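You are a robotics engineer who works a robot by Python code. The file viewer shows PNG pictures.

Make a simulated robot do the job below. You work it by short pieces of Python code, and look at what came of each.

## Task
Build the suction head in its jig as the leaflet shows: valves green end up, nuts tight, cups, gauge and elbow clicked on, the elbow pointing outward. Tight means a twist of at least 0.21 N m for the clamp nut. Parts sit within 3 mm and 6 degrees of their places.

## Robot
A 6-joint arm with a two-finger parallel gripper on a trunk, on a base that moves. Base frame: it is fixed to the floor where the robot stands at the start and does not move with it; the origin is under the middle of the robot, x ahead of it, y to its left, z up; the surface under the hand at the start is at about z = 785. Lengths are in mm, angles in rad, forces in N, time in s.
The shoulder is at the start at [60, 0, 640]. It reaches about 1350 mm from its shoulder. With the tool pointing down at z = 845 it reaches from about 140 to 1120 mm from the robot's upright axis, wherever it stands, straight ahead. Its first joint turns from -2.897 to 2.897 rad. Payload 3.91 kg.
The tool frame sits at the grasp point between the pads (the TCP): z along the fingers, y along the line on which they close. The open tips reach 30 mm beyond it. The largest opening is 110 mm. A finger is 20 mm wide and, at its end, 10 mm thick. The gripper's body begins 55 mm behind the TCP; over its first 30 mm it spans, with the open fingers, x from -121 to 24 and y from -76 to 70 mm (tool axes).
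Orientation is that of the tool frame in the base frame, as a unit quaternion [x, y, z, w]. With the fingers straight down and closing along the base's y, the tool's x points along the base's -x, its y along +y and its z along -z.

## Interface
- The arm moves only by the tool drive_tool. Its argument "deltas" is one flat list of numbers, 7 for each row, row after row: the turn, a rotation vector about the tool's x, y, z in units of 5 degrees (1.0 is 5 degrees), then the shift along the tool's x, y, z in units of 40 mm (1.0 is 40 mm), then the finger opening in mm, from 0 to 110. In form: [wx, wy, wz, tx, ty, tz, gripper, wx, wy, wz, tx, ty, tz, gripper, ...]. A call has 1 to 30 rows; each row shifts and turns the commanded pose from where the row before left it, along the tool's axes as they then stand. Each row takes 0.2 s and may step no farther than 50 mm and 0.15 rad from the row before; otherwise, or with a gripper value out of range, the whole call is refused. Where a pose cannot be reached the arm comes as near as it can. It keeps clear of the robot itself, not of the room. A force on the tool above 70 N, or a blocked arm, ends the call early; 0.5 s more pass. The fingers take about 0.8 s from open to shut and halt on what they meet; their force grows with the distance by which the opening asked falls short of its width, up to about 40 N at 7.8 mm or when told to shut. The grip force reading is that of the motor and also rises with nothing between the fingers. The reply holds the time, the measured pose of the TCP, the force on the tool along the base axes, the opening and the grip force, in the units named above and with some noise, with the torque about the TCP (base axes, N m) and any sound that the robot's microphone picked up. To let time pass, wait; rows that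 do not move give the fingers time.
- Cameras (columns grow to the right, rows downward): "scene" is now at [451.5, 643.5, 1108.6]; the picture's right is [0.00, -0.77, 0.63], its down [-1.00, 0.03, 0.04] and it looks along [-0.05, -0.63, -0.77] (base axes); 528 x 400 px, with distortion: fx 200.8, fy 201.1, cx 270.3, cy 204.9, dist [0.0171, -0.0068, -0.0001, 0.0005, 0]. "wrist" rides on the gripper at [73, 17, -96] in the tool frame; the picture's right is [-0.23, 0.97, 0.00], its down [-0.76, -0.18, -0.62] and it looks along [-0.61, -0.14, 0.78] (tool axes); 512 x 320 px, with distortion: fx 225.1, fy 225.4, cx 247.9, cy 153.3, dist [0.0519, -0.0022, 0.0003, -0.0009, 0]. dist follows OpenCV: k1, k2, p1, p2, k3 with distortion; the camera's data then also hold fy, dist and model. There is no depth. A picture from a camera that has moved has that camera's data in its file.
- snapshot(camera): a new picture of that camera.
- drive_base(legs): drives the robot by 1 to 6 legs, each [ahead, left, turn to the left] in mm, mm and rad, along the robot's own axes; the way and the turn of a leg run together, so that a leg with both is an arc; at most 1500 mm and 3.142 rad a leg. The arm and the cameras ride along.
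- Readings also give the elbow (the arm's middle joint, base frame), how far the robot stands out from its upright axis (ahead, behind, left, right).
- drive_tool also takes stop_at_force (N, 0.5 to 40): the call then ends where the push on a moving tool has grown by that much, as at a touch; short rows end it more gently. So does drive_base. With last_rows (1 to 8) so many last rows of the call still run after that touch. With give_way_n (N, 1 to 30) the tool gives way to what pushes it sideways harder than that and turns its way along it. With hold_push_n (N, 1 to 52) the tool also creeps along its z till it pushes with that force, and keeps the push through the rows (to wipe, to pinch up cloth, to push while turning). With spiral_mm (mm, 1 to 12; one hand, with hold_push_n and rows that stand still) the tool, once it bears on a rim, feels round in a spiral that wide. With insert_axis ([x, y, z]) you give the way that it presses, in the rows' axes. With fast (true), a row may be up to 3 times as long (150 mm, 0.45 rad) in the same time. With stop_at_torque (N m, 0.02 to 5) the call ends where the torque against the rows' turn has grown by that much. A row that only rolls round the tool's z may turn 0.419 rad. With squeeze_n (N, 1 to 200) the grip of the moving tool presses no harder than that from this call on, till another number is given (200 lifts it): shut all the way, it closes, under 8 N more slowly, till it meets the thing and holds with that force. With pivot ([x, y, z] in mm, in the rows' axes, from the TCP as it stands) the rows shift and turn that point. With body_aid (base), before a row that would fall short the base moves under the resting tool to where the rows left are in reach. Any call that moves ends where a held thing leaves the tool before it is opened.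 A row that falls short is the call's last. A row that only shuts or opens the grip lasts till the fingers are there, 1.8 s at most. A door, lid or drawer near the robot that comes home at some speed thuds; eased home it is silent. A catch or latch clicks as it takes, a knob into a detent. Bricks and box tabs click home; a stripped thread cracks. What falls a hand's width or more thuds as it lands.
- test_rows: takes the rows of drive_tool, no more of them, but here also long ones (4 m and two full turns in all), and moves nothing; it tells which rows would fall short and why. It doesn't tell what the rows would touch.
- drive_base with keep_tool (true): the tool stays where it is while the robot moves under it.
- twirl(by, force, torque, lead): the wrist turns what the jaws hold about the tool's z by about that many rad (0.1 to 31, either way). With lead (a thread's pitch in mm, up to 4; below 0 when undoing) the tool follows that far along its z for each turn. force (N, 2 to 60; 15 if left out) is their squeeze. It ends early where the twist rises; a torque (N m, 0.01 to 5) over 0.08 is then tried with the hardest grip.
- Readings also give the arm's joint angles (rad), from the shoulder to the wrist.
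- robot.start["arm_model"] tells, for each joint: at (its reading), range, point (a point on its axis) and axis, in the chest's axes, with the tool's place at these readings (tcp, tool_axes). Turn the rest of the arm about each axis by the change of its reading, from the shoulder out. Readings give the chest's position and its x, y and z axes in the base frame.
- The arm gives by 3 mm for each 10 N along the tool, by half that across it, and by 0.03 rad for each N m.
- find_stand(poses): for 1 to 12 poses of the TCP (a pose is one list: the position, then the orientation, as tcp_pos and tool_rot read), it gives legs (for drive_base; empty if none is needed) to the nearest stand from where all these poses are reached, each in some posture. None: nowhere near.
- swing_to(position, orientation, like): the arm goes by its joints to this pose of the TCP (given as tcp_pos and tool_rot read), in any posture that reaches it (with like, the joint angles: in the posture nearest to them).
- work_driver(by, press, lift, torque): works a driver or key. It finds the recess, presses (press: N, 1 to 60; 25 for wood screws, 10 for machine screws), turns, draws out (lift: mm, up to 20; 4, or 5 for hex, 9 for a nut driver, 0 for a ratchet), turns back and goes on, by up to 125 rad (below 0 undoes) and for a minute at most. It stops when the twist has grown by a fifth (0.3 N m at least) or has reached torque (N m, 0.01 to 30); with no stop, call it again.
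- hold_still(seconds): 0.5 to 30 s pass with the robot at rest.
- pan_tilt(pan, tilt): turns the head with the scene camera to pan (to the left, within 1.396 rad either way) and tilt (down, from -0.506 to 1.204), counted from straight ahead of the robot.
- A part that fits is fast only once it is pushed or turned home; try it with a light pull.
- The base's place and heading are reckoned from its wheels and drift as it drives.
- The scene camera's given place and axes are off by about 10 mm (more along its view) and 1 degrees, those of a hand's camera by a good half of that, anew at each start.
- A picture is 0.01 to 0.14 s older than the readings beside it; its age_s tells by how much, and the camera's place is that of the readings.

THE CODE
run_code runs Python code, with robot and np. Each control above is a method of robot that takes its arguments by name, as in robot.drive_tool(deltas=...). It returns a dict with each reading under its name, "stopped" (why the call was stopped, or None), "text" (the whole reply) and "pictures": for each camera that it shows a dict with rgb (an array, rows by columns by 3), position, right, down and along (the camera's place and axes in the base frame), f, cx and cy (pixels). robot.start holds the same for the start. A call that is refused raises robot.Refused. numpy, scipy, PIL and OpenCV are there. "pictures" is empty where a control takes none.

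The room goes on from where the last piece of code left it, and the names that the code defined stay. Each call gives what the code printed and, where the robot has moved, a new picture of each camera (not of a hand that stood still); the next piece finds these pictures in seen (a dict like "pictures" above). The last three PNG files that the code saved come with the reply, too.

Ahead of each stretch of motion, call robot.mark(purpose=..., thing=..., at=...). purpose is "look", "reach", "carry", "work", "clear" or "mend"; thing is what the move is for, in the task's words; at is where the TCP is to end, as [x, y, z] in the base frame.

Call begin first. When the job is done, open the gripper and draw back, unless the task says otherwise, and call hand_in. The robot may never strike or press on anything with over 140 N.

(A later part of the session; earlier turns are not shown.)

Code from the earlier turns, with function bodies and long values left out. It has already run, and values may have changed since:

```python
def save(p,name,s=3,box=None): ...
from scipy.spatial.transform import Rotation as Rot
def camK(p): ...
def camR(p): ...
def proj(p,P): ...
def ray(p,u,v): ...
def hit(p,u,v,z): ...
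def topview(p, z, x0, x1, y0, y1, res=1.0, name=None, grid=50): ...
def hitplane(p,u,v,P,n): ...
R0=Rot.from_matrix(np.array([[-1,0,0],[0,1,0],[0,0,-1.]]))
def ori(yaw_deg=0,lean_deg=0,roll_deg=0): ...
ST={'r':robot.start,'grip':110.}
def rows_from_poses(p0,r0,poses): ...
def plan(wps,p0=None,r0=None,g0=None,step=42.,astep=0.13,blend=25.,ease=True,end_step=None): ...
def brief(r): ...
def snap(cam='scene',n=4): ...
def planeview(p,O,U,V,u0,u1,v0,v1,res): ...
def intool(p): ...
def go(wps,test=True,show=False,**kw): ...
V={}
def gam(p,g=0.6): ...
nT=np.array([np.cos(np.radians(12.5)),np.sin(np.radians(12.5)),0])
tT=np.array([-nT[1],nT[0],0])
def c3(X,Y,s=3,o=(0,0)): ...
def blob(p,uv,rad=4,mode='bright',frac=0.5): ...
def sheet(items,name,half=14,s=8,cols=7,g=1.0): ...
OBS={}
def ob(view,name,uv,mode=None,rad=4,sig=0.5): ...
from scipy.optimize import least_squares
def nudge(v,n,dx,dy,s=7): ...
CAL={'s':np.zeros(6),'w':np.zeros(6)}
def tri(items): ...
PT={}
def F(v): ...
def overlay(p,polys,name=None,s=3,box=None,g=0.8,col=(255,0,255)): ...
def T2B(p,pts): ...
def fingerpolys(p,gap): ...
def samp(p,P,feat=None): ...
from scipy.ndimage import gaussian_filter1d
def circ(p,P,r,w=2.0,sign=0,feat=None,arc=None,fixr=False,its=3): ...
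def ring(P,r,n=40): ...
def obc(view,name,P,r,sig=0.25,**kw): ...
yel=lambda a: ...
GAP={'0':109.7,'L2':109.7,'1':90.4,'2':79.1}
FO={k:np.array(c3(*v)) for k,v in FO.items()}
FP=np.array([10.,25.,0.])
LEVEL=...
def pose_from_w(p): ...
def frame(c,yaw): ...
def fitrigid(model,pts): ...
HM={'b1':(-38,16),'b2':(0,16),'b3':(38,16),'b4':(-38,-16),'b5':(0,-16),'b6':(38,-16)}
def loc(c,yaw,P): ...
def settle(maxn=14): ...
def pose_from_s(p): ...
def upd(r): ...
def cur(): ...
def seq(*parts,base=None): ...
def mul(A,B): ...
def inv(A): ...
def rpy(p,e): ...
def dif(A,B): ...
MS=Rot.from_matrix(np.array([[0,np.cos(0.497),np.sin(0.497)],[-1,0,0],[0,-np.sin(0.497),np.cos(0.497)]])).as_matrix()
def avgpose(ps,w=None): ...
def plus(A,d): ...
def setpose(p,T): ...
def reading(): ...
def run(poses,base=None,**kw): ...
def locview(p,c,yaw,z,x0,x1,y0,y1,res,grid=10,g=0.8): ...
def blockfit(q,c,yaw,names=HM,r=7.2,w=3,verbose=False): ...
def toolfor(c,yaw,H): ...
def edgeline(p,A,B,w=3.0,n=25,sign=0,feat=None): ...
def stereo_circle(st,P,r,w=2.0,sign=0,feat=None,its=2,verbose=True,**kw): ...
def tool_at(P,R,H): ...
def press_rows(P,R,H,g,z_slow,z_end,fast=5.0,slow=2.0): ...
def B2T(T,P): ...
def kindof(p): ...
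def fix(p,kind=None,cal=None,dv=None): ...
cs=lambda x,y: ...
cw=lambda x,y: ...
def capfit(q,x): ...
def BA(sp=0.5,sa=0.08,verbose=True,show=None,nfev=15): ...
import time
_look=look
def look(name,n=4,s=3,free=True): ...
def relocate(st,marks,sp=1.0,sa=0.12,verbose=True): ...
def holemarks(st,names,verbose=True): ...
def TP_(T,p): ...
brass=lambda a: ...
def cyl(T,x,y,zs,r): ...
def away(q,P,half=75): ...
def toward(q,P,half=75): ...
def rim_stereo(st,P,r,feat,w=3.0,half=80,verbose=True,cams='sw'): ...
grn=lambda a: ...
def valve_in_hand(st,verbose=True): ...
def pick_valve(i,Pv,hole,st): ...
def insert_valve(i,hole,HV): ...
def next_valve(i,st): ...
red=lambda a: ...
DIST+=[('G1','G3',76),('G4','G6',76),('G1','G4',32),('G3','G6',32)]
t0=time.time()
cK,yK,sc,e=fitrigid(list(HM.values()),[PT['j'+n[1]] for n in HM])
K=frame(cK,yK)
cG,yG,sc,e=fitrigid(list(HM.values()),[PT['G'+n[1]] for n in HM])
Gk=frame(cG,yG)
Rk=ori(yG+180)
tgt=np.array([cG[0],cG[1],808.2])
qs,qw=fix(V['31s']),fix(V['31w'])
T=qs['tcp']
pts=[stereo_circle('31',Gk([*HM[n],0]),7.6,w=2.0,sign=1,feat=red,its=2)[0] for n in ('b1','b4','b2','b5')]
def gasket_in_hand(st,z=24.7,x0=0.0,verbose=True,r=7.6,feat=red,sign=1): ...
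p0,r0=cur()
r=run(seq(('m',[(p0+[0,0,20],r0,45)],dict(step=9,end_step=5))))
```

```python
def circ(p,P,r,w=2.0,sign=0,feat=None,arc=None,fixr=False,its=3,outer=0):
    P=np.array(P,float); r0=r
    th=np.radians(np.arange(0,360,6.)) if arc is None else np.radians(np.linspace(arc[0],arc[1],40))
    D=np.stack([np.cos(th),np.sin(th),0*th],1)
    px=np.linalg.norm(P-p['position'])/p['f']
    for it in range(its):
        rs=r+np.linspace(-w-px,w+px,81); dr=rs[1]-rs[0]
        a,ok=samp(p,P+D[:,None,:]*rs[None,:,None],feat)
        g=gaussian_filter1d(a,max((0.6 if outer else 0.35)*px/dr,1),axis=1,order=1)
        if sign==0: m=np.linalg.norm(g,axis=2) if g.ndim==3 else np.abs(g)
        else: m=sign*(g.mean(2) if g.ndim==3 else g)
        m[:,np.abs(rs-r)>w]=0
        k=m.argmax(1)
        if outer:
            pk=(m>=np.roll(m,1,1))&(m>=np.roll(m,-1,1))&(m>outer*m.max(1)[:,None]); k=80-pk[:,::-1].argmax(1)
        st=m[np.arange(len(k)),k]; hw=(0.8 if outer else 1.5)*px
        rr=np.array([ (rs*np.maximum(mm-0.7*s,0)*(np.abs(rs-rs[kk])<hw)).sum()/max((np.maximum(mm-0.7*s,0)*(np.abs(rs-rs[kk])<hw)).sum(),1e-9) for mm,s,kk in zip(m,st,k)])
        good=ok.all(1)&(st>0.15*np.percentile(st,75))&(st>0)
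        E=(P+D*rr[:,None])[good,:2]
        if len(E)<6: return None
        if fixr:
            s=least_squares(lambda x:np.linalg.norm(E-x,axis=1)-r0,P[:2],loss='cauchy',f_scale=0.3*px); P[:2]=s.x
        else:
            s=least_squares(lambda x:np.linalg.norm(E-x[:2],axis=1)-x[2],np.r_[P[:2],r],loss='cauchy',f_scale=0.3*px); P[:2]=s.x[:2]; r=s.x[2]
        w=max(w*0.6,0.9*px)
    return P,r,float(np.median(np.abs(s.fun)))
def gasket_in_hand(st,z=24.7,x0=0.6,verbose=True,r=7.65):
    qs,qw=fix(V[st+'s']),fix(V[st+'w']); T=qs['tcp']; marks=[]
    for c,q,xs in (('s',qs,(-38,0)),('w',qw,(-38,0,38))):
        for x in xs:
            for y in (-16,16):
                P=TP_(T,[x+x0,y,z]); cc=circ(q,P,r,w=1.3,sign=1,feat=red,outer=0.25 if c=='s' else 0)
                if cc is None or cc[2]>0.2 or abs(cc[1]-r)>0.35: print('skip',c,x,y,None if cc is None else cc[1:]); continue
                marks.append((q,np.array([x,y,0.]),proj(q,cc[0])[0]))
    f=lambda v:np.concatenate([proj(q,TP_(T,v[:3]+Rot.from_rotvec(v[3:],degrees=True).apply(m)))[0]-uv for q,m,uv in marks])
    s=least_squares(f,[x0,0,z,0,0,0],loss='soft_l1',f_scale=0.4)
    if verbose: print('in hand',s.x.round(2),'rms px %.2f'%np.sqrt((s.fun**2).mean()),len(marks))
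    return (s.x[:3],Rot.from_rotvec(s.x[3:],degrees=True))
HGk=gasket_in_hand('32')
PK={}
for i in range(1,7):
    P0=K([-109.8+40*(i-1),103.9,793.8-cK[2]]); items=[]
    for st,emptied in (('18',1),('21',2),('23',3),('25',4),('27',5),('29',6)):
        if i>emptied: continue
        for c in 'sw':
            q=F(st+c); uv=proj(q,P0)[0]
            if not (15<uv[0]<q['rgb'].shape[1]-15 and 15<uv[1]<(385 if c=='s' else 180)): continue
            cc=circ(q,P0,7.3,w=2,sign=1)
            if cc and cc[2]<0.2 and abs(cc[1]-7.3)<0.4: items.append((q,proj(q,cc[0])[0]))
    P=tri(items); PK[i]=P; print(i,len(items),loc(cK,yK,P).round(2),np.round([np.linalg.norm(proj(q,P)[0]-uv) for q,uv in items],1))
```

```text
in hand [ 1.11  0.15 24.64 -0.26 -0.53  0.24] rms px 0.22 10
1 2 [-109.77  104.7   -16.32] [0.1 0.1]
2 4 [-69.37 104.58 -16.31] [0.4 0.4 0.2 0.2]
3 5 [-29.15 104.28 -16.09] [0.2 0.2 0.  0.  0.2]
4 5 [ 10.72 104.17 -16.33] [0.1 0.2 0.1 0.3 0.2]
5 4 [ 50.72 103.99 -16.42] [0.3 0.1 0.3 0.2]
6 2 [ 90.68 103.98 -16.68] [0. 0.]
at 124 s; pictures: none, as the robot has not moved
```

```python
def tool_for(P,yaw,H): return mul((np.array(P,float),ori(yaw)),inv(H))
hov=tool_for([cK[0],cK[1],850],yK+180,HGk); p0,r0=cur()
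robot.mark(purpose='carry',thing='gasket',at=hov[0].tolist())
r=run(seq(('m',[(p0+[-10,4,58],r0,45),(hov[0]+[0,0,14],hov[1],45),(hov[0],hov[1],45)],dict(step=34,end_step=5,blend=28)),('w',1)))
look('33'); HGk=gasket_in_hand('33')
```

```text
t 128.1 tcp [285.  263.6 876.8] rpy [ -0.29   0.36 103.07] F [-0.9, 0.2, -0.8] T [0.02, -0.01, 0.0] gap 55.7 gf 19.7 stop None
    joints allow a turn about the tool's z of: [3.84, -2.094]
    read-aim [ 0.22  0.45  2.17  0.18  0.02 -0.2 ]
pose [284.85 262.77 876.11] rpy [ -0.25   0.45 103.16] spread [1.  2.1 0.7] meas-cmd [-0.39 -1.87  0.51  0.53 -0.29 -0.25]
in hand [ 1.04 -0.03 24.67 -0.46 -0.47  0.38] rms px 0.45 10
at 128 s; pictures: scene, wrist, s.png, w.png
```

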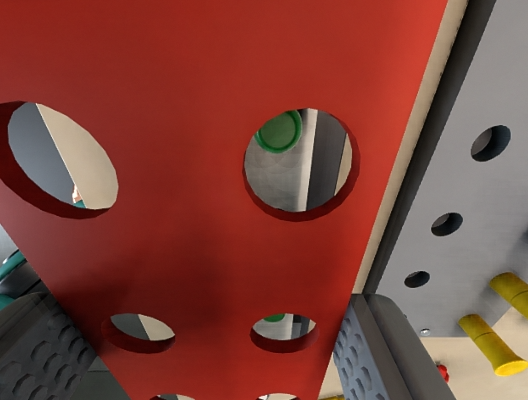

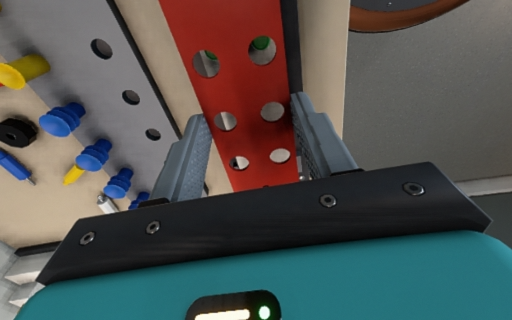

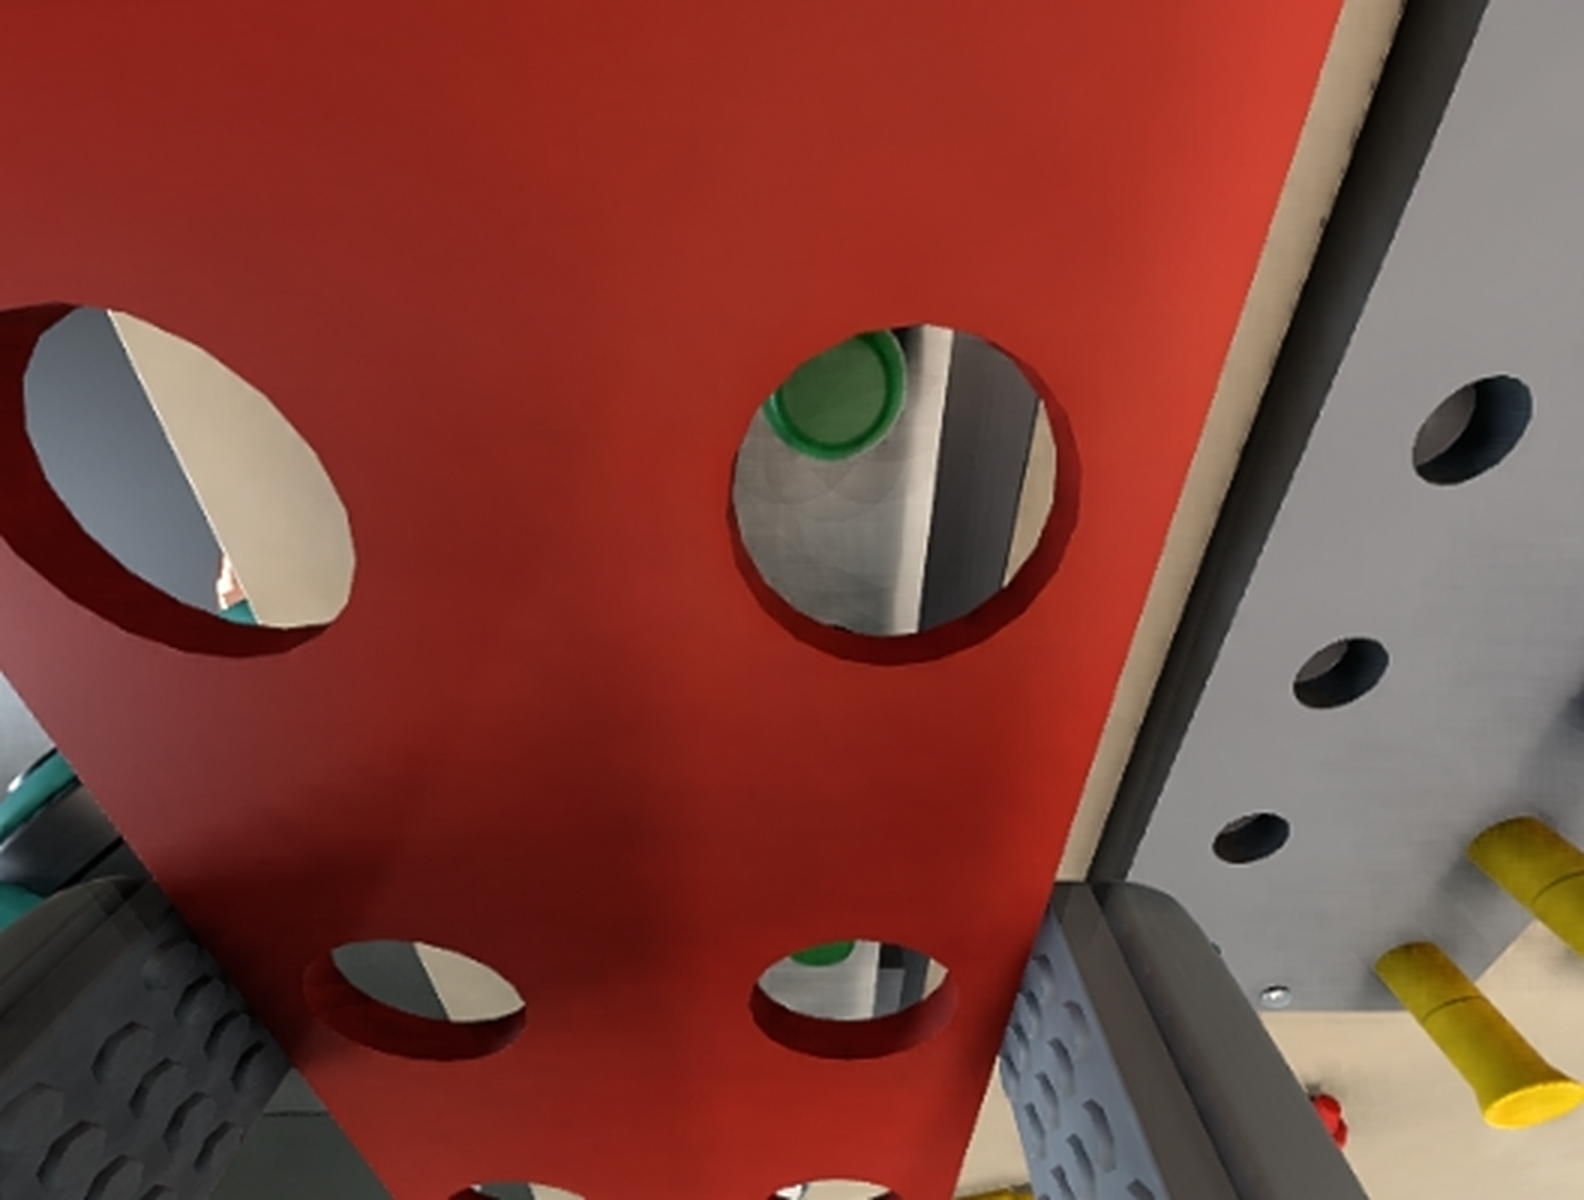

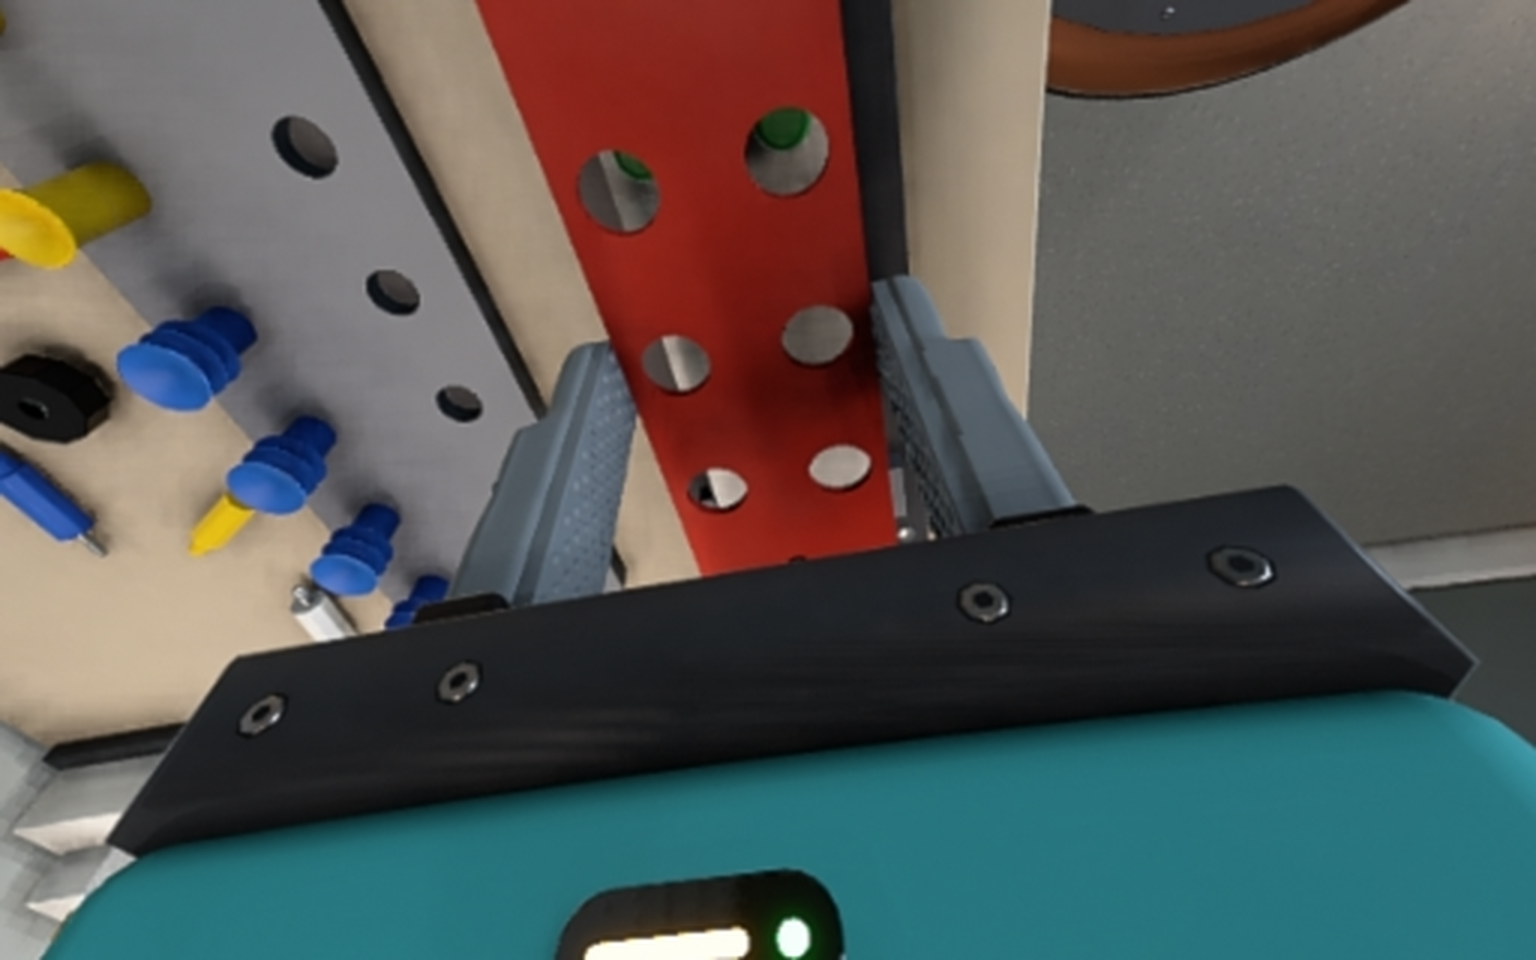

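```python
def pocketmarks(st,names,verbose=True):
    marks=[]
    for c,ns in names.items():
        q=fix(V[st+c])
        for n in ns:
            P=PK[int(n)]; cc=circ(q,P,7.3,w=2.5,sign=1)
            if cc is None or abs(cc[1]-7.3)>0.4 or cc[2]>0.2: print('skip',c,n,None if cc is None else cc[1:]); continue
            if verbose: print(c,n,(loc(cK,yK,cc[0])-loc(cK,yK,P)).round(2),round(cc[1],2),round(cc[2],2))
            marks.append((c,P,proj(q,cc[0])[0],0.25))
    return marks
T=relocate('33',pocketmarks('33',{'s':'456','w':'345'}))
qs,qw=fix(V['33s']),fix(V['33w'])
print('body edge s',edgeline(qs,K([-36,28,0]),K([-16,28,0]),w=2,sign=-1),edgeline(qs,K([75,28,0]),K([95,28,0]),w=2,sign=-1))
Gp=mul(T,HGk); print('gasket',loc(cK,yK,Gp[0]),(Gp[1]*R0.inv()).as_euler('xyz',degrees=True)-[0,0,yK+180])
zt=Gp[0][2]-cK[2]
for nm,q,y,xa,xb in (('s',qs,28,-48,-12),('s',qs,-28,-20,-11),('w',qw,28,12,58),('w',qw,-28,12,58),('w',qw,28,-65,-25),('w',qw,-28,-65,-30)):
    print(nm,y,xa,xb,edgeline(q,K([xa,y,zt]),K([xb,y,zt]),w=2.5,sign=-np.sign(y),feat=red))
print('stud1',loc(cK,yK,tri([(F('18s'),c3(876,527)),(F('21s'),c3(297,511))])))
print('stud2',loc(cK,yK,tri([(F('6s'),c3(733,683)),(F('27w'),c3(212,73,1)),(F('29w'),c3(265,61,1))])))
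```

```text
s 4 [-1.7  -1.83  0.  ] 7.18 0.06
s 5 [-2.08 -1.71  0.  ] 7.16 0.07
skip s 6 (np.float64(28.07632514779918), 0.48108546684489717)
w 3 [-0.66 -1.48  0.  ] 7.15 0.09
w 4 [-0.75 -1.36  0.  ] 7.15 0.07
w 5 [-0.95 -1.23  0.  ] 7.21 0.06
relocated by [ 0.97 -0.75  0.83  0.01 -0.03 -0.06] res [0.1 0.  0.1 0.  0.1]
body edge s (array([-0.09871096, -0.00395683]), 0.031040350421464816) (array([0.26869437, 0.25506335]), 0.07519368845587227)
gasket [ 1.22484315  0.93494103 42.34322614] [ 0.17273562 -0.02866966 -0.31820367]
s 28 -48 -12 (array([1.25040339, 1.12166764]), 0.007002067308421678)
s -28 -20 -11 (array([0.91990867, 0.85290809]), 0.014892583550046634)
w 28 12 58 (array([0.55627041, 0.53027399]), 0.028321628748373184)
w -28 12 58 (array([0.53291747, 0.40840806]), 0.0268267595127617)
w 28 -65 -25 (array([0.8699316 , 0.71793076]), 0.026058687543912384)
w -28 -65 -30 (array([0.90693666, 0.8221464 ]), 0.07317580528526613)
stud1 [-69.96783951   0.19796345  31.27456073]
stud2 [70.95841198 -0.67706775 32.41965054]
at 128 s; pictures: none, as the robot has not moved
```

```python
c0=K([0,0.1,0]); A=tool_for([c0[0],c0[1],847],yK+180,HGk); B=tool_for([c0[0],c0[1],838],yK+180,HGk); C=tool_for([c0[0],c0[1],817],yK+180,HGk); D=tool_for([c0[0],c0[1],811],yK+180,HGk)
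robot.mark(purpose='carry',thing='gasket',at=(D[0]+[0,0,2]).tolist())
r=run(seq(('m',[(*A,45)],dict(step=3,ease=False)),('m',[(*B,45)],dict(step=2.3,ease=False)),('m',[(*C,45)],dict(step=4.3,ease=False)),('m',[(*D,45)],dict(step=1.5,ease=False))),stop_at_force=3)
look('34',free=False); T=relocate('34',pocketmarks('34',{'s':'45','w':'345'})); H2=gasket_in_hand('34')
Gp=mul(T,H2); print('gasket',loc(cK,yK,Gp[0]),(Gp[1]*R0.inv()).as_euler('xyz',degrees=True)-[0,0,yK+180])
```

```text
t 131.8 tcp [284.4 264.4 838.4] rpy [ -0.05   0.25 103.56] F [-1.0, 0.7, 0.3] T [0.03, 0.01, 0.0] gap 55.7 gf 20.1 stop stopped in row 15: the force on the tool changed by as much as was asked; the commanded pose now lies on the row's line, as far along as the tool got
    joints allow a turn about the tool's z of: [3.84, -2.094] | stopped in row 15: the force on the tool changed by as much as was asked; the commanded pose now lies on the row's line, as far along as the tool got
    read-aim [-0.25  1.38  2.74  0.12  0.44  0.14]
pose [283.78 264.12 837.72] rpy [ -0.12   0.33 103.58] spread [1.5 0.7 1.1]
skip s 4 (np.float64(6.8823644945483125), 0.02720517394925892)
s 5 [-1.49 -0.99  0.  ] 7.13 0.08
w 3 [-1.03 -0.97  0.  ] 7.1 0.08
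w 4 [-0.97 -0.82  0.  ] 7.22 0.06
w 5 [-0.95 -0.75  0.  ] 7.26 0.04
relocated by [ 0.85 -0.71  0.17 -0.   -0.01 -0.08] res [0.1 0.2 0.  0.1]
skip w 0 -16 (np.float64(8.02182751874401), 0.13460313488485642)
skip w 0 16 (np.float64(7.274231916967772), 0.11796166573638889)
skip w 38 16 (np.float64(7.277968899664136), 0.05342446024124037)
in hand [ 0.96 -0.17 24.51 -0.16 -0.35  0.11] rms px 0.50 7
gasket [-0.53639451  0.16476705  3.44245732] [ 0.03254179 -0.00950343  0.35169436]
at 132 s; pictures: scene, wrist, s.png, w.png
```

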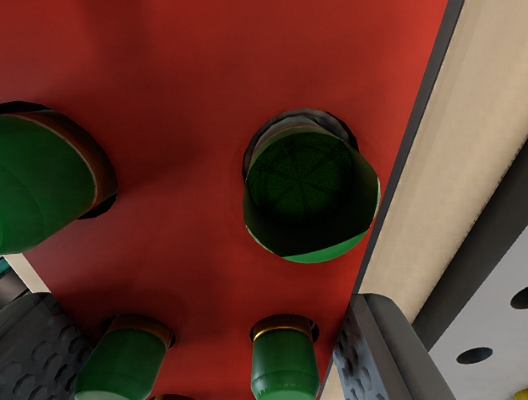

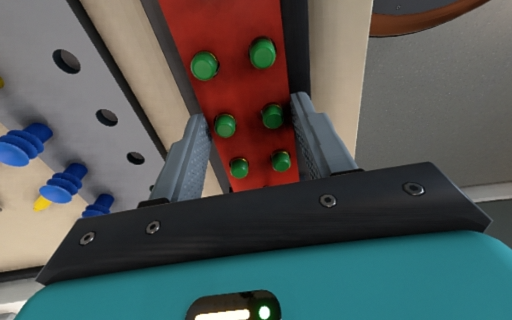

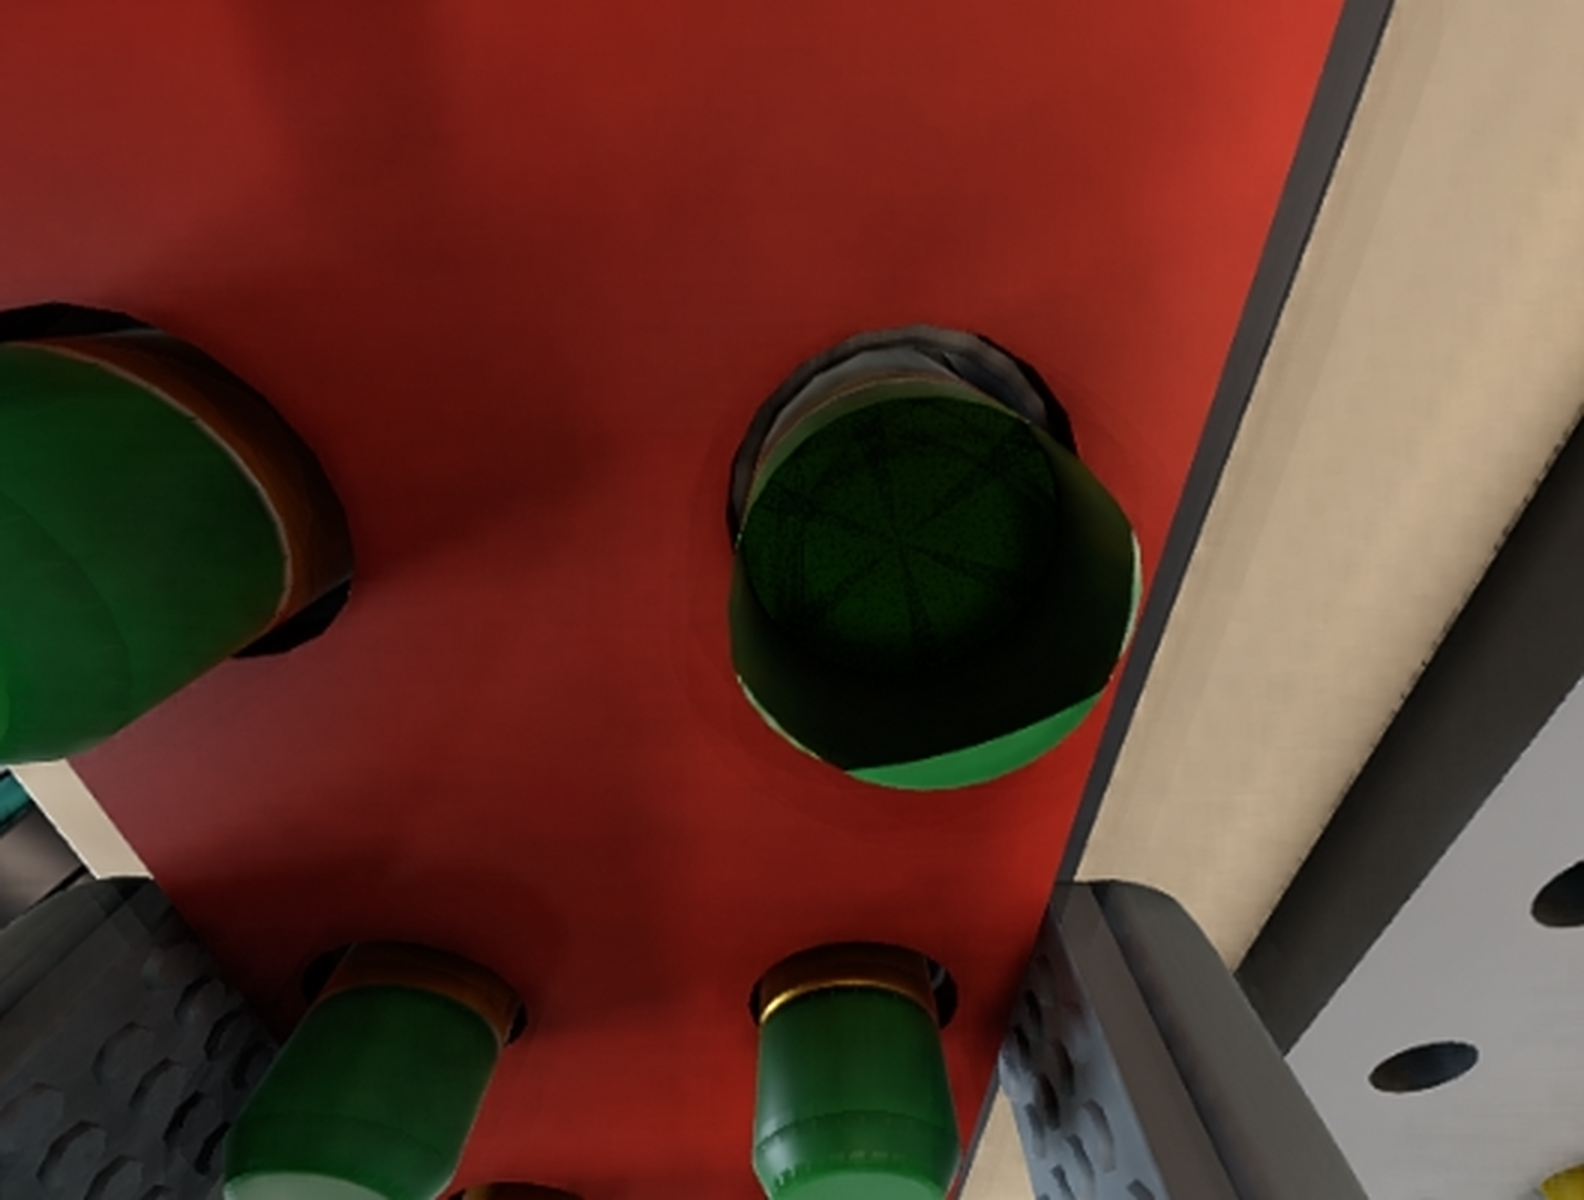

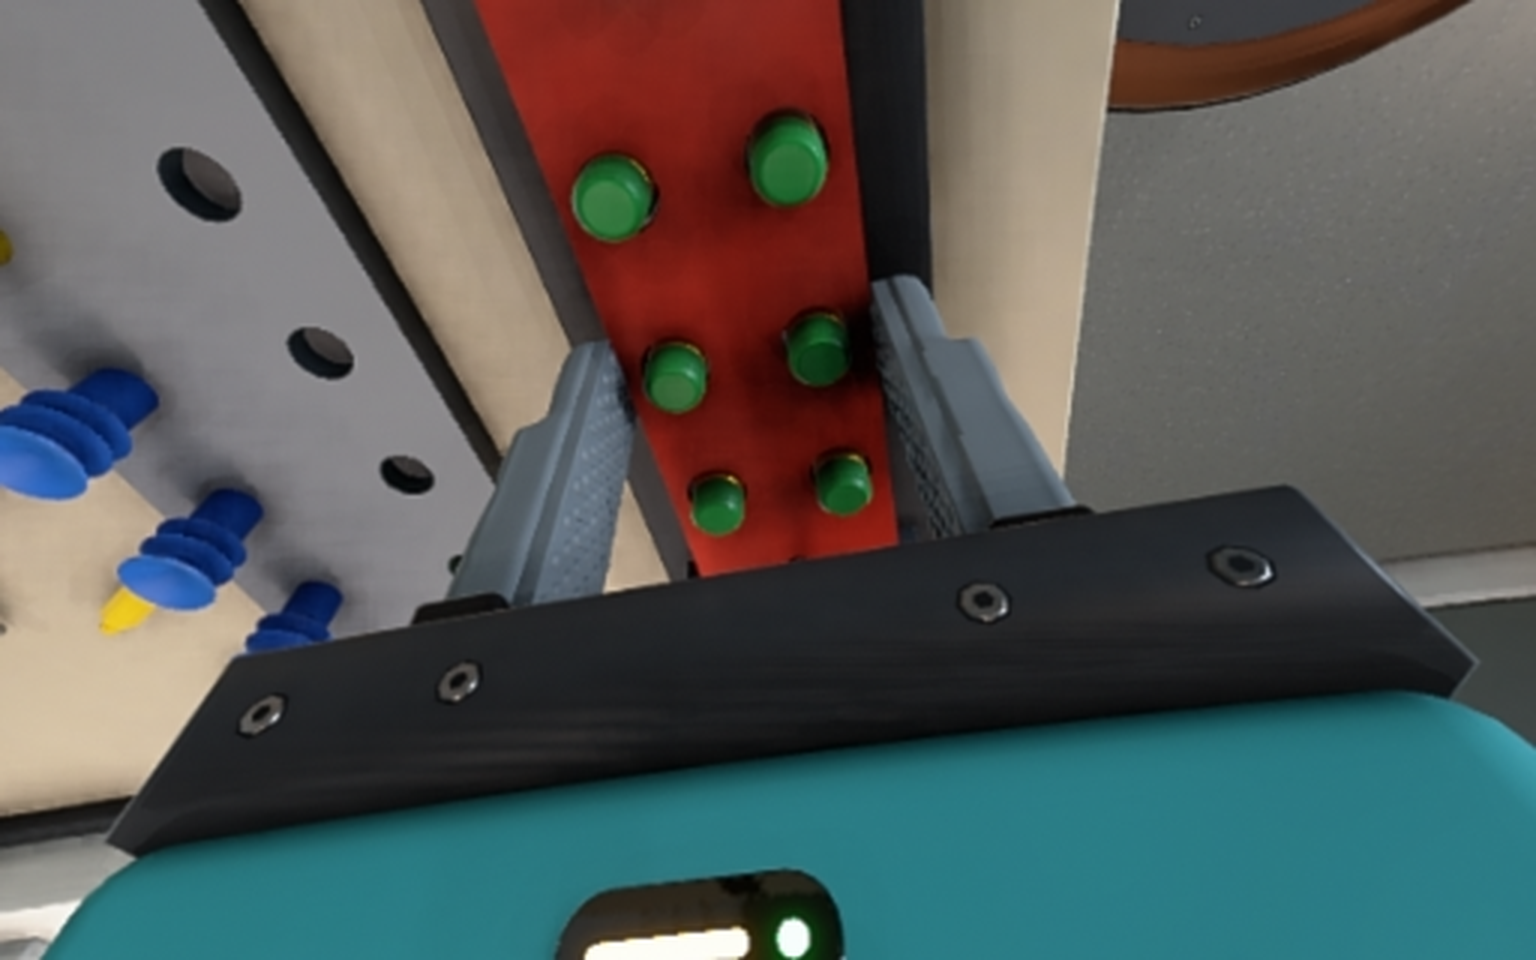

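```python
for a,b in ((('0w',(45,492)),('L2s',(1531,31))),(('L2s',(1157,876)),('L2w',(191,406)))):
    P=tri([(F(v),c3(*uv)) for v,uv in (a,b)]); print('leaflet corner',P.round(0),(P@nT).round(0),(P@tT).round(0))
cP=(PT['h1']+PT['h2'])/2; d=PT['h1']-PT['h2']; yP=np.degrees(np.arctan2(d[1],d[0])); print(cP,yP,cP@nT,cP@tT)
p0,r0=cur(); Rp=ori(yP); hov=np.array([cP[0],cP[1]-6,866])
robot.mark(purpose='clear',thing='gasket',at=(p0+[0,0,35]).tolist())
run(seq(('g',68)),squeeze_n=200)
robot.mark(purpose='reach',thing='plate',at=hov.tolist())
ps=seq(('m',[(p0+[0,0,52],r0,68),((287,400,888),ori(yP+4),70),(hov+[0,0,16],Rp,70),(hov,Rp,70)],dict(step=40,astep=0.14,end_step=6,blend=16)),('w',1))
print(len(ps),robot.test_rows(deltas=rows_from_poses(*cur(),ps))['text'])
r=run(ps); print(r['stands out'])
look('35')
```

```text
leaflet corner [ 340.  552. 1046.] 452.0 466.0
leaflet corner [190. 523. 788.] 299.0 469.0
[287.65620052 463.65520245 799.60906841] 13.141107503013016 381.1909530107049 390.4045258395495
t 132.3 tcp [285.4 264.3 837.7] rpy [ -0.05   0.25 103.56] F [0.1, 0.7, -0.1] T [-0.01, 0.03, 0.04] gap 67.2 gf 0.1 stop None
    mean force: [-0.08, -0.25, -0.03] | joints allow a turn about the tool's z of: [3.84, -2.094]
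    read-aim [ 0.78  0.89 -0.19  0.07  0.1   0.05]
19 every row is in reach
t 137.1 tcp [286.3 457.9 867.4] rpy [-0.25 -0.2  13.21] F [-0.4, -0.7, 0.3] T [0.01, 0.0, 0.03] gap 69.6 gf 0.1 stop None
    joints allow a turn about the tool's z of: [2.094, -3.84]
    read-aim [-1.36  0.24  1.4  -0.2  -0.25  0.07]
[402.0, 305.0, 524.0, 305.0]
pose [286.05 457.31 866.75] rpy [-0.29 -0.16 13.17] spread [1.  1.3 1. ]
at 137 s; pictures: scene, wrist, s.png, w.png
```

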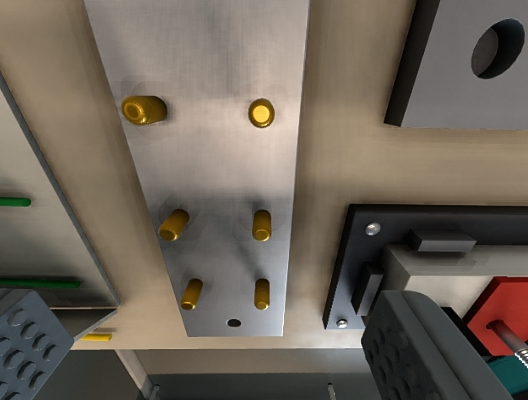

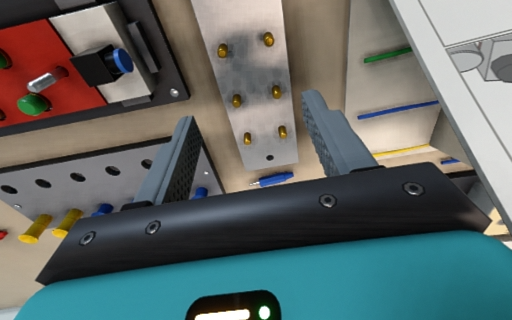

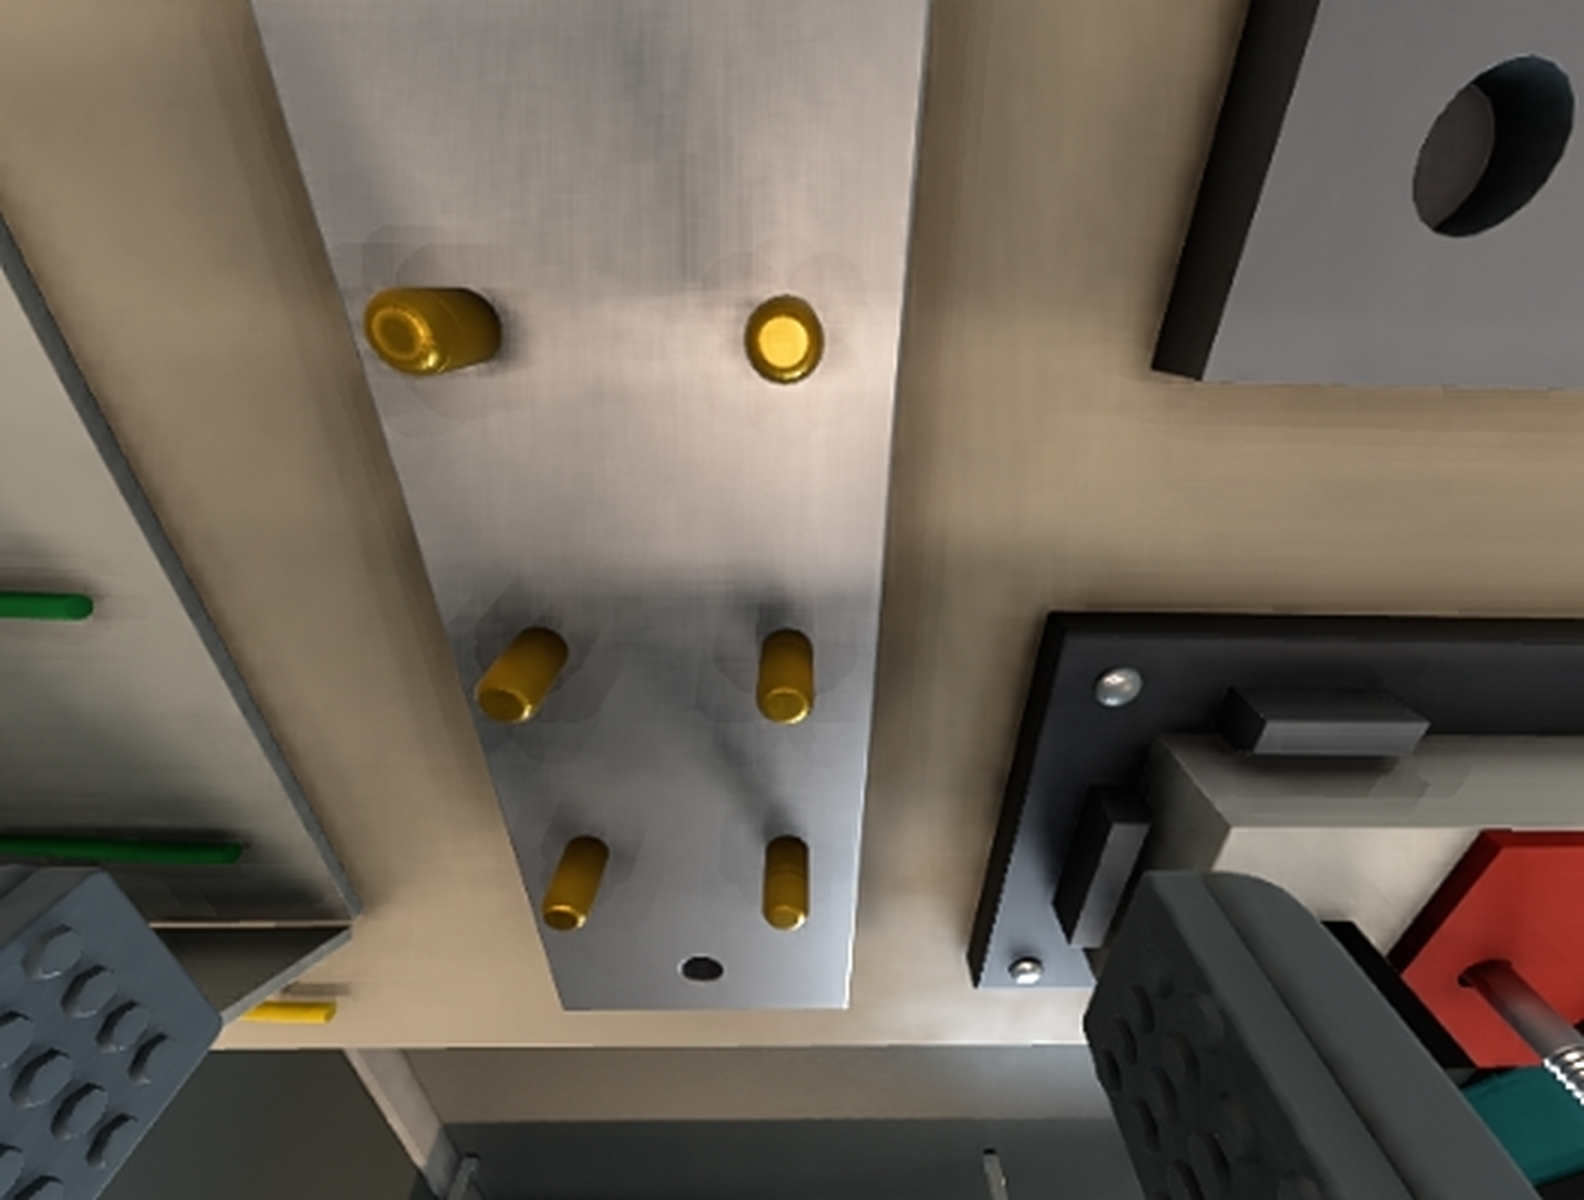

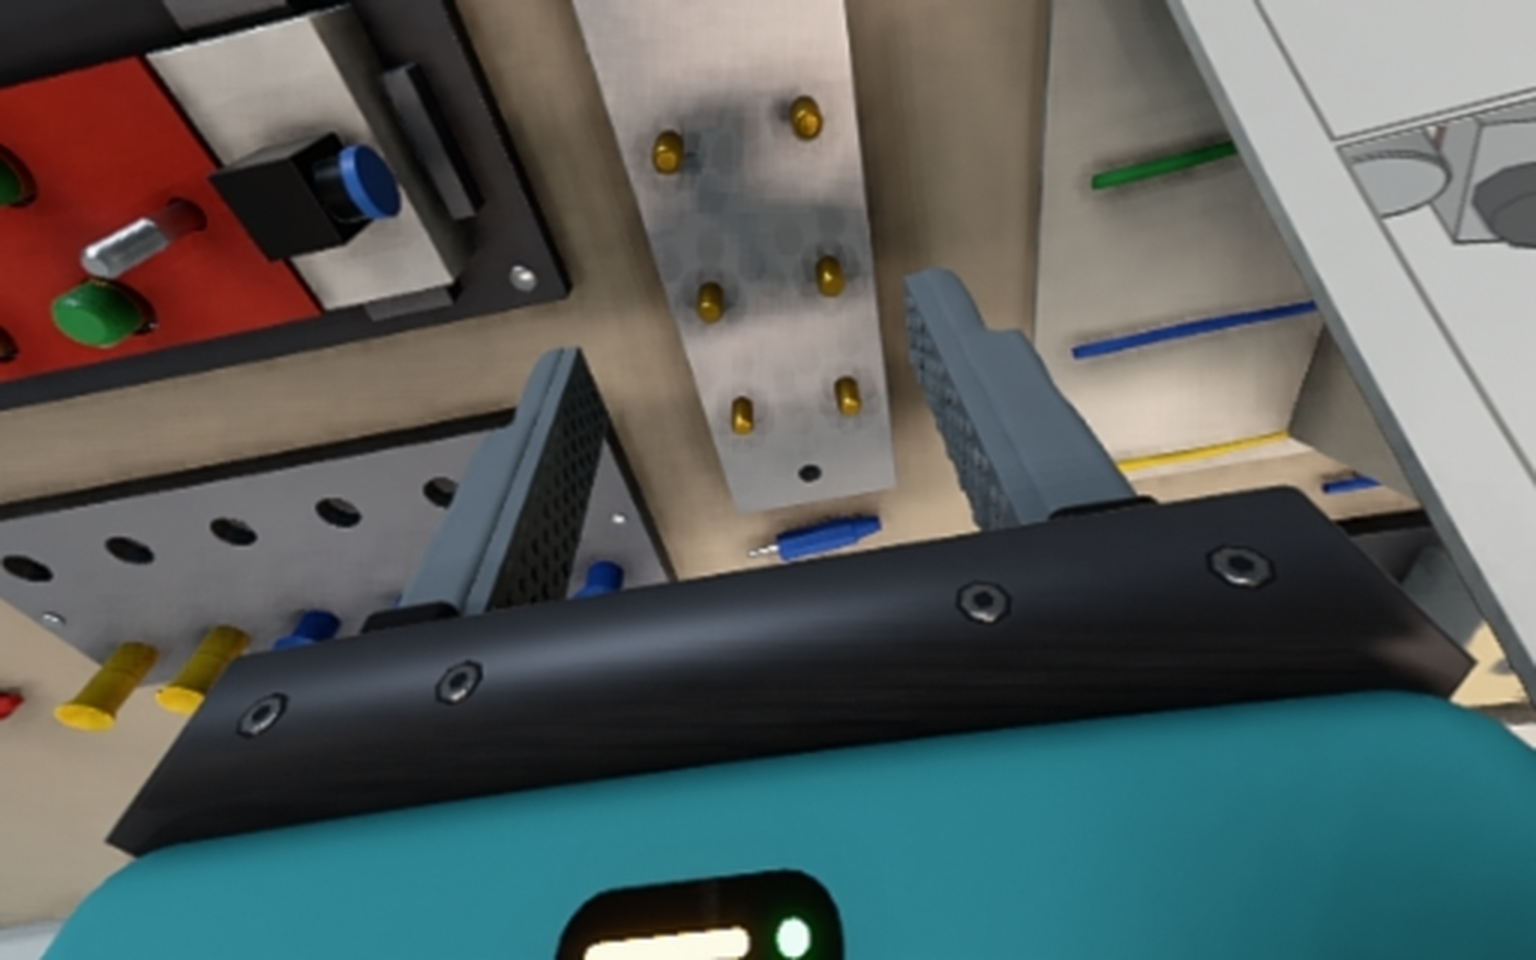

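```python
def fit_lambda(st,corners):
    q0=V[st+'s']
    def f(x):
        q=fix(dict(q0,kind='u'),cal={'u':CAL['s']+x[0]*(CAL['t']-CAL['s'])})
        return np.concatenate([proj(q,T2B(q,[(k[0]*FP[0],k[1]*(GAP[st]/2+FP[2]+x[1]),FP[1])]))[0]-c3(*uv) for k,uv in corners.items()]+[[x[1]/0.5]])
    s=least_squares(f,[0.5,0]); print('lambda',s.x.round(2),'res',s.fun.round(1))
    CAL['u'+st]=CAL['s']+s.x[0]*(CAL['t']-CAL['s']); q0['kind']='u'+st
fit_lambda('35',{(-1,-1):(1153,872),(1,-1):(1083,1022),(1,1):(222,1023),(-1,1):(103,868)})
qs,qw=fix(V['35s']),fix(V['35w']); T=qs['tcp']
prs=[((395,330),(851,406)),((783,341),(742,424)),((508,705),(832,285)),((786,706),(711,311)),((565,915),(808,124)),((786,916),(668,158))]
N=np.array([tri([(qs,c3(*a)),(qw,c3(*b))]) for a,b in prs]); print(N.round(2))
cN,yN,sc,e=fitrigid([(38,16),(38,-16),(0,16),(0,-16),(-38,16),(-38,-16)],N); print(cN,yN,sc,e); print(loc(cN,yN,N).round(2))
for z in (798,799,800):
    Pf=frame([cN[0],cN[1],z],yN)
    a=circ(qs,Pf([-70,0,0]),3.5,w=1.5,sign=1); b=circ(qw,Pf([70,0,0]),3.5,w=1.5,sign=1)
    print(z,loc(cN,yN,a[0]).round(2),round(a[1],2),loc(cN,yN,b[0]).round(2),round(b[1],2),[loc(cN,yN,hit(q,*c3(*uv),z)).round(1)[:2] for q,uv in ((qs,(563,1009)),(qs,(849,1008)),(qw,(738,512)),(qw,(896,487)))])
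```

```text
lambda [0.76 0.43] res [-4.1  2.5 -1.3  2.6 -1.5  1.7 -3.3  1.7  0.9]
[[321.39 488.81 810.46]
 [328.74 456.87 809.04]
 [283.6  479.28 811.01]
 [291.02 448.16 810.95]
 [246.75 470.63 810.83]
 [253.9  439.5  810.87]]
[287.56567659 463.8750808  810.52577114] 13.321000267485632 1.0100998988535197 0.6102723021995828
[[ 38.65  16.47  -0.07]
 [ 38.45 -16.31  -1.49]
 [ -0.31  15.9    0.48]
 [ -0.26 -16.08   0.43]
 [-38.16  15.98   0.3 ]
 [-38.37 -15.97   0.35]]
798 [-72.39   0.   -12.53] 3.87 [ 71.72  -0.26 -12.53] 3.71 [array([-85.3,  28.6]), array([-85.5, -28.8]), array([ 83.7, -28. ]), array([84.9, 27.8])]
799 [-70.76  -0.25 -11.53] 3.82 [ 70.85  -0.21 -11.53] 3.68 [array([-83.5,  28. ]), array([-83.7, -28.6]), array([ 82.8, -27.8]), array([84. , 27.6])]
800 [-69.12  -0.51 -10.53] 3.76 [ 69.99  -0.15 -10.53] 3.66 [array([-81.7,  27.3]), array([-81.9, -28.5]), array([ 81.9, -27.6]), array([83. , 27.5])]
at 137 s; pictures: none, as the robot has not moved
```

```python
Rt=ori(103).as_matrix()@MS; dd=(CAL['t']-CAL['s'])/2; VWp=Rt@dd[:3]; VWr=Rt@dd[3:]; print(VWp.round(2),VWr.round(2))
def autocal(p):
    Rc=camR(p); k='a%d'%id(p); CALX[k]=(CAL['s']+CAL['t'])/2+np.r_[Rc@[VWp[0],VWp[1],0],Rc@[VWr[0],VWr[1],0]]; p['kind']=k
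CALX={}; CAL.pop('u35')
_fix=fix
def fix(p,kind=None,cal=None,dv=None):
    k=kindof(p); return _fix(p,None,CALX if k in CALX else cal,dv)
def look(name,n=4,s=3,free=True):
    _look(name,n,s,free); autocal(V[name+'s'])
autocal(V['35s']); qs,qw=fix(V['35s']),fix(V['35w']); T=qs['tcp']
for k,uv in {(-1,-1):(1153,872),(1,-1):(1083,1022),(1,1):(222,1023),(-1,1):(103,868)}.items(): print((proj(qs,T2B(qs,[(k[0]*FP[0],k[1]*(70/2+FP[2]),FP[1])]))[0]-c3(*uv)).round(1))
N=np.array([tri([(qs,c3(*a)),(qw,c3(*b))]) for a,b in prs])
cN,yN,sc,e=fitrigid([(38,16),(38,-16),(0,16),(0,-16),(-38,16),(-38,-16)],N); print(cN,yN,sc,e); print(loc(cN,yN,N).round(2))
for z in (799,799.5,800):
    Pf=frame([cN[0],cN[1],z],yN)
    a=circ(qs,Pf([-70,0,0]),3.5,w=1.5,sign=1); b=circ(qw,Pf([70,0,0]),3.5,w=1.5,sign=1)
    print(z,loc(cN,yN,a[0]).round(2),round(a[1],2),loc(cN,yN,b[0]).round(2),round(b[1],2),[loc(cN,yN,hit(q,*c3(*uv),z)).round(1)[:2] for q,uv in ((qs,(563,1009)),(qs,(849,1008)),(qw,(738,512)),(qw,(896,487)))])
```

```text
[-0.32  0.57  0.  ] [ 0.06  0.13 -0.02]
[-2.   0.3]
[0.2 0.8]
[ 1.1 -0.3]
[-0.6 -0.8]
[287.18193346 463.98622103 811.27731029] 13.2754873920579 1.0030587764909569 0.36841625812411394
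[[ 38.36  16.29   0.09]
 [ 38.17 -16.13  -1.27]
 [ -0.25  15.79   0.42]
 [ -0.2  -15.96   0.34]
 [-37.93  15.88   0.2 ]
 [-38.15 -15.88   0.23]]
799 [-71.63   0.12 -12.28] 3.84 [ 71.21  -0.35 -12.28] 3.69 [array([-84.5,  28.5]), array([-84.6, -28.4]), array([ 83.2, -27.9]), array([84.3, 27.5])]
799.5 [-70.8   -0.01 -11.78] 3.81 [ 70.77  -0.32 -11.78] 3.67 [array([-83.6,  28.1]), array([-83.7, -28.3]), array([ 82.7, -27.8]), array([83.8, 27.5])]
800 [-69.97  -0.14 -11.28] 3.78 [ 70.34  -0.29 -11.28] 3.66 [array([-82.7,  27.8]), array([-82.8, -28.3]), array([ 82.3, -27.7]), array([83.4, 27.4])]
at 137 s; pictures: none, as the robot has not moved
```

```python
cP=np.array([287.35,463.85,800.1]); yP=13.2; Rp=ori(yP); tgt=np.array([cP[0],cP[1],816.5])
robot.mark(purpose='reach',thing='plate',at=tgt.tolist())
r=run(seq(('m',[(tgt+[0,0,26],Rp,68),(tgt,Rp,67)],dict(step=18,end_step=5,blend=8)),('w',1),('g',44)))
look('36')
```

```text
t 139.0 tcp [288.1 465.  816.7] rpy [-0.23  0.03 13.33] F [-0.1, -0.8, 1.3] T [-0.07, 0.34, 0.11] gap 55.8 gf 40.5 stop None
    mean force: [-0.15, -0.37, 0.24] | joints allow a turn about the tool's z of: [2.094, -3.84]
    read-aim [ 0.75  1.15  0.2  -0.23 -0.03  0.13]
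pose [287.37 464.73 816.42] rpy [-0.15  0.06 13.24] spread [1.1 1.  0.8] meas-cmd [ 0.03  0.21 -0.22  0.22 -0.29 -0.08]
at 139 s; pictures: scene, wrist, s.png, w.png
```

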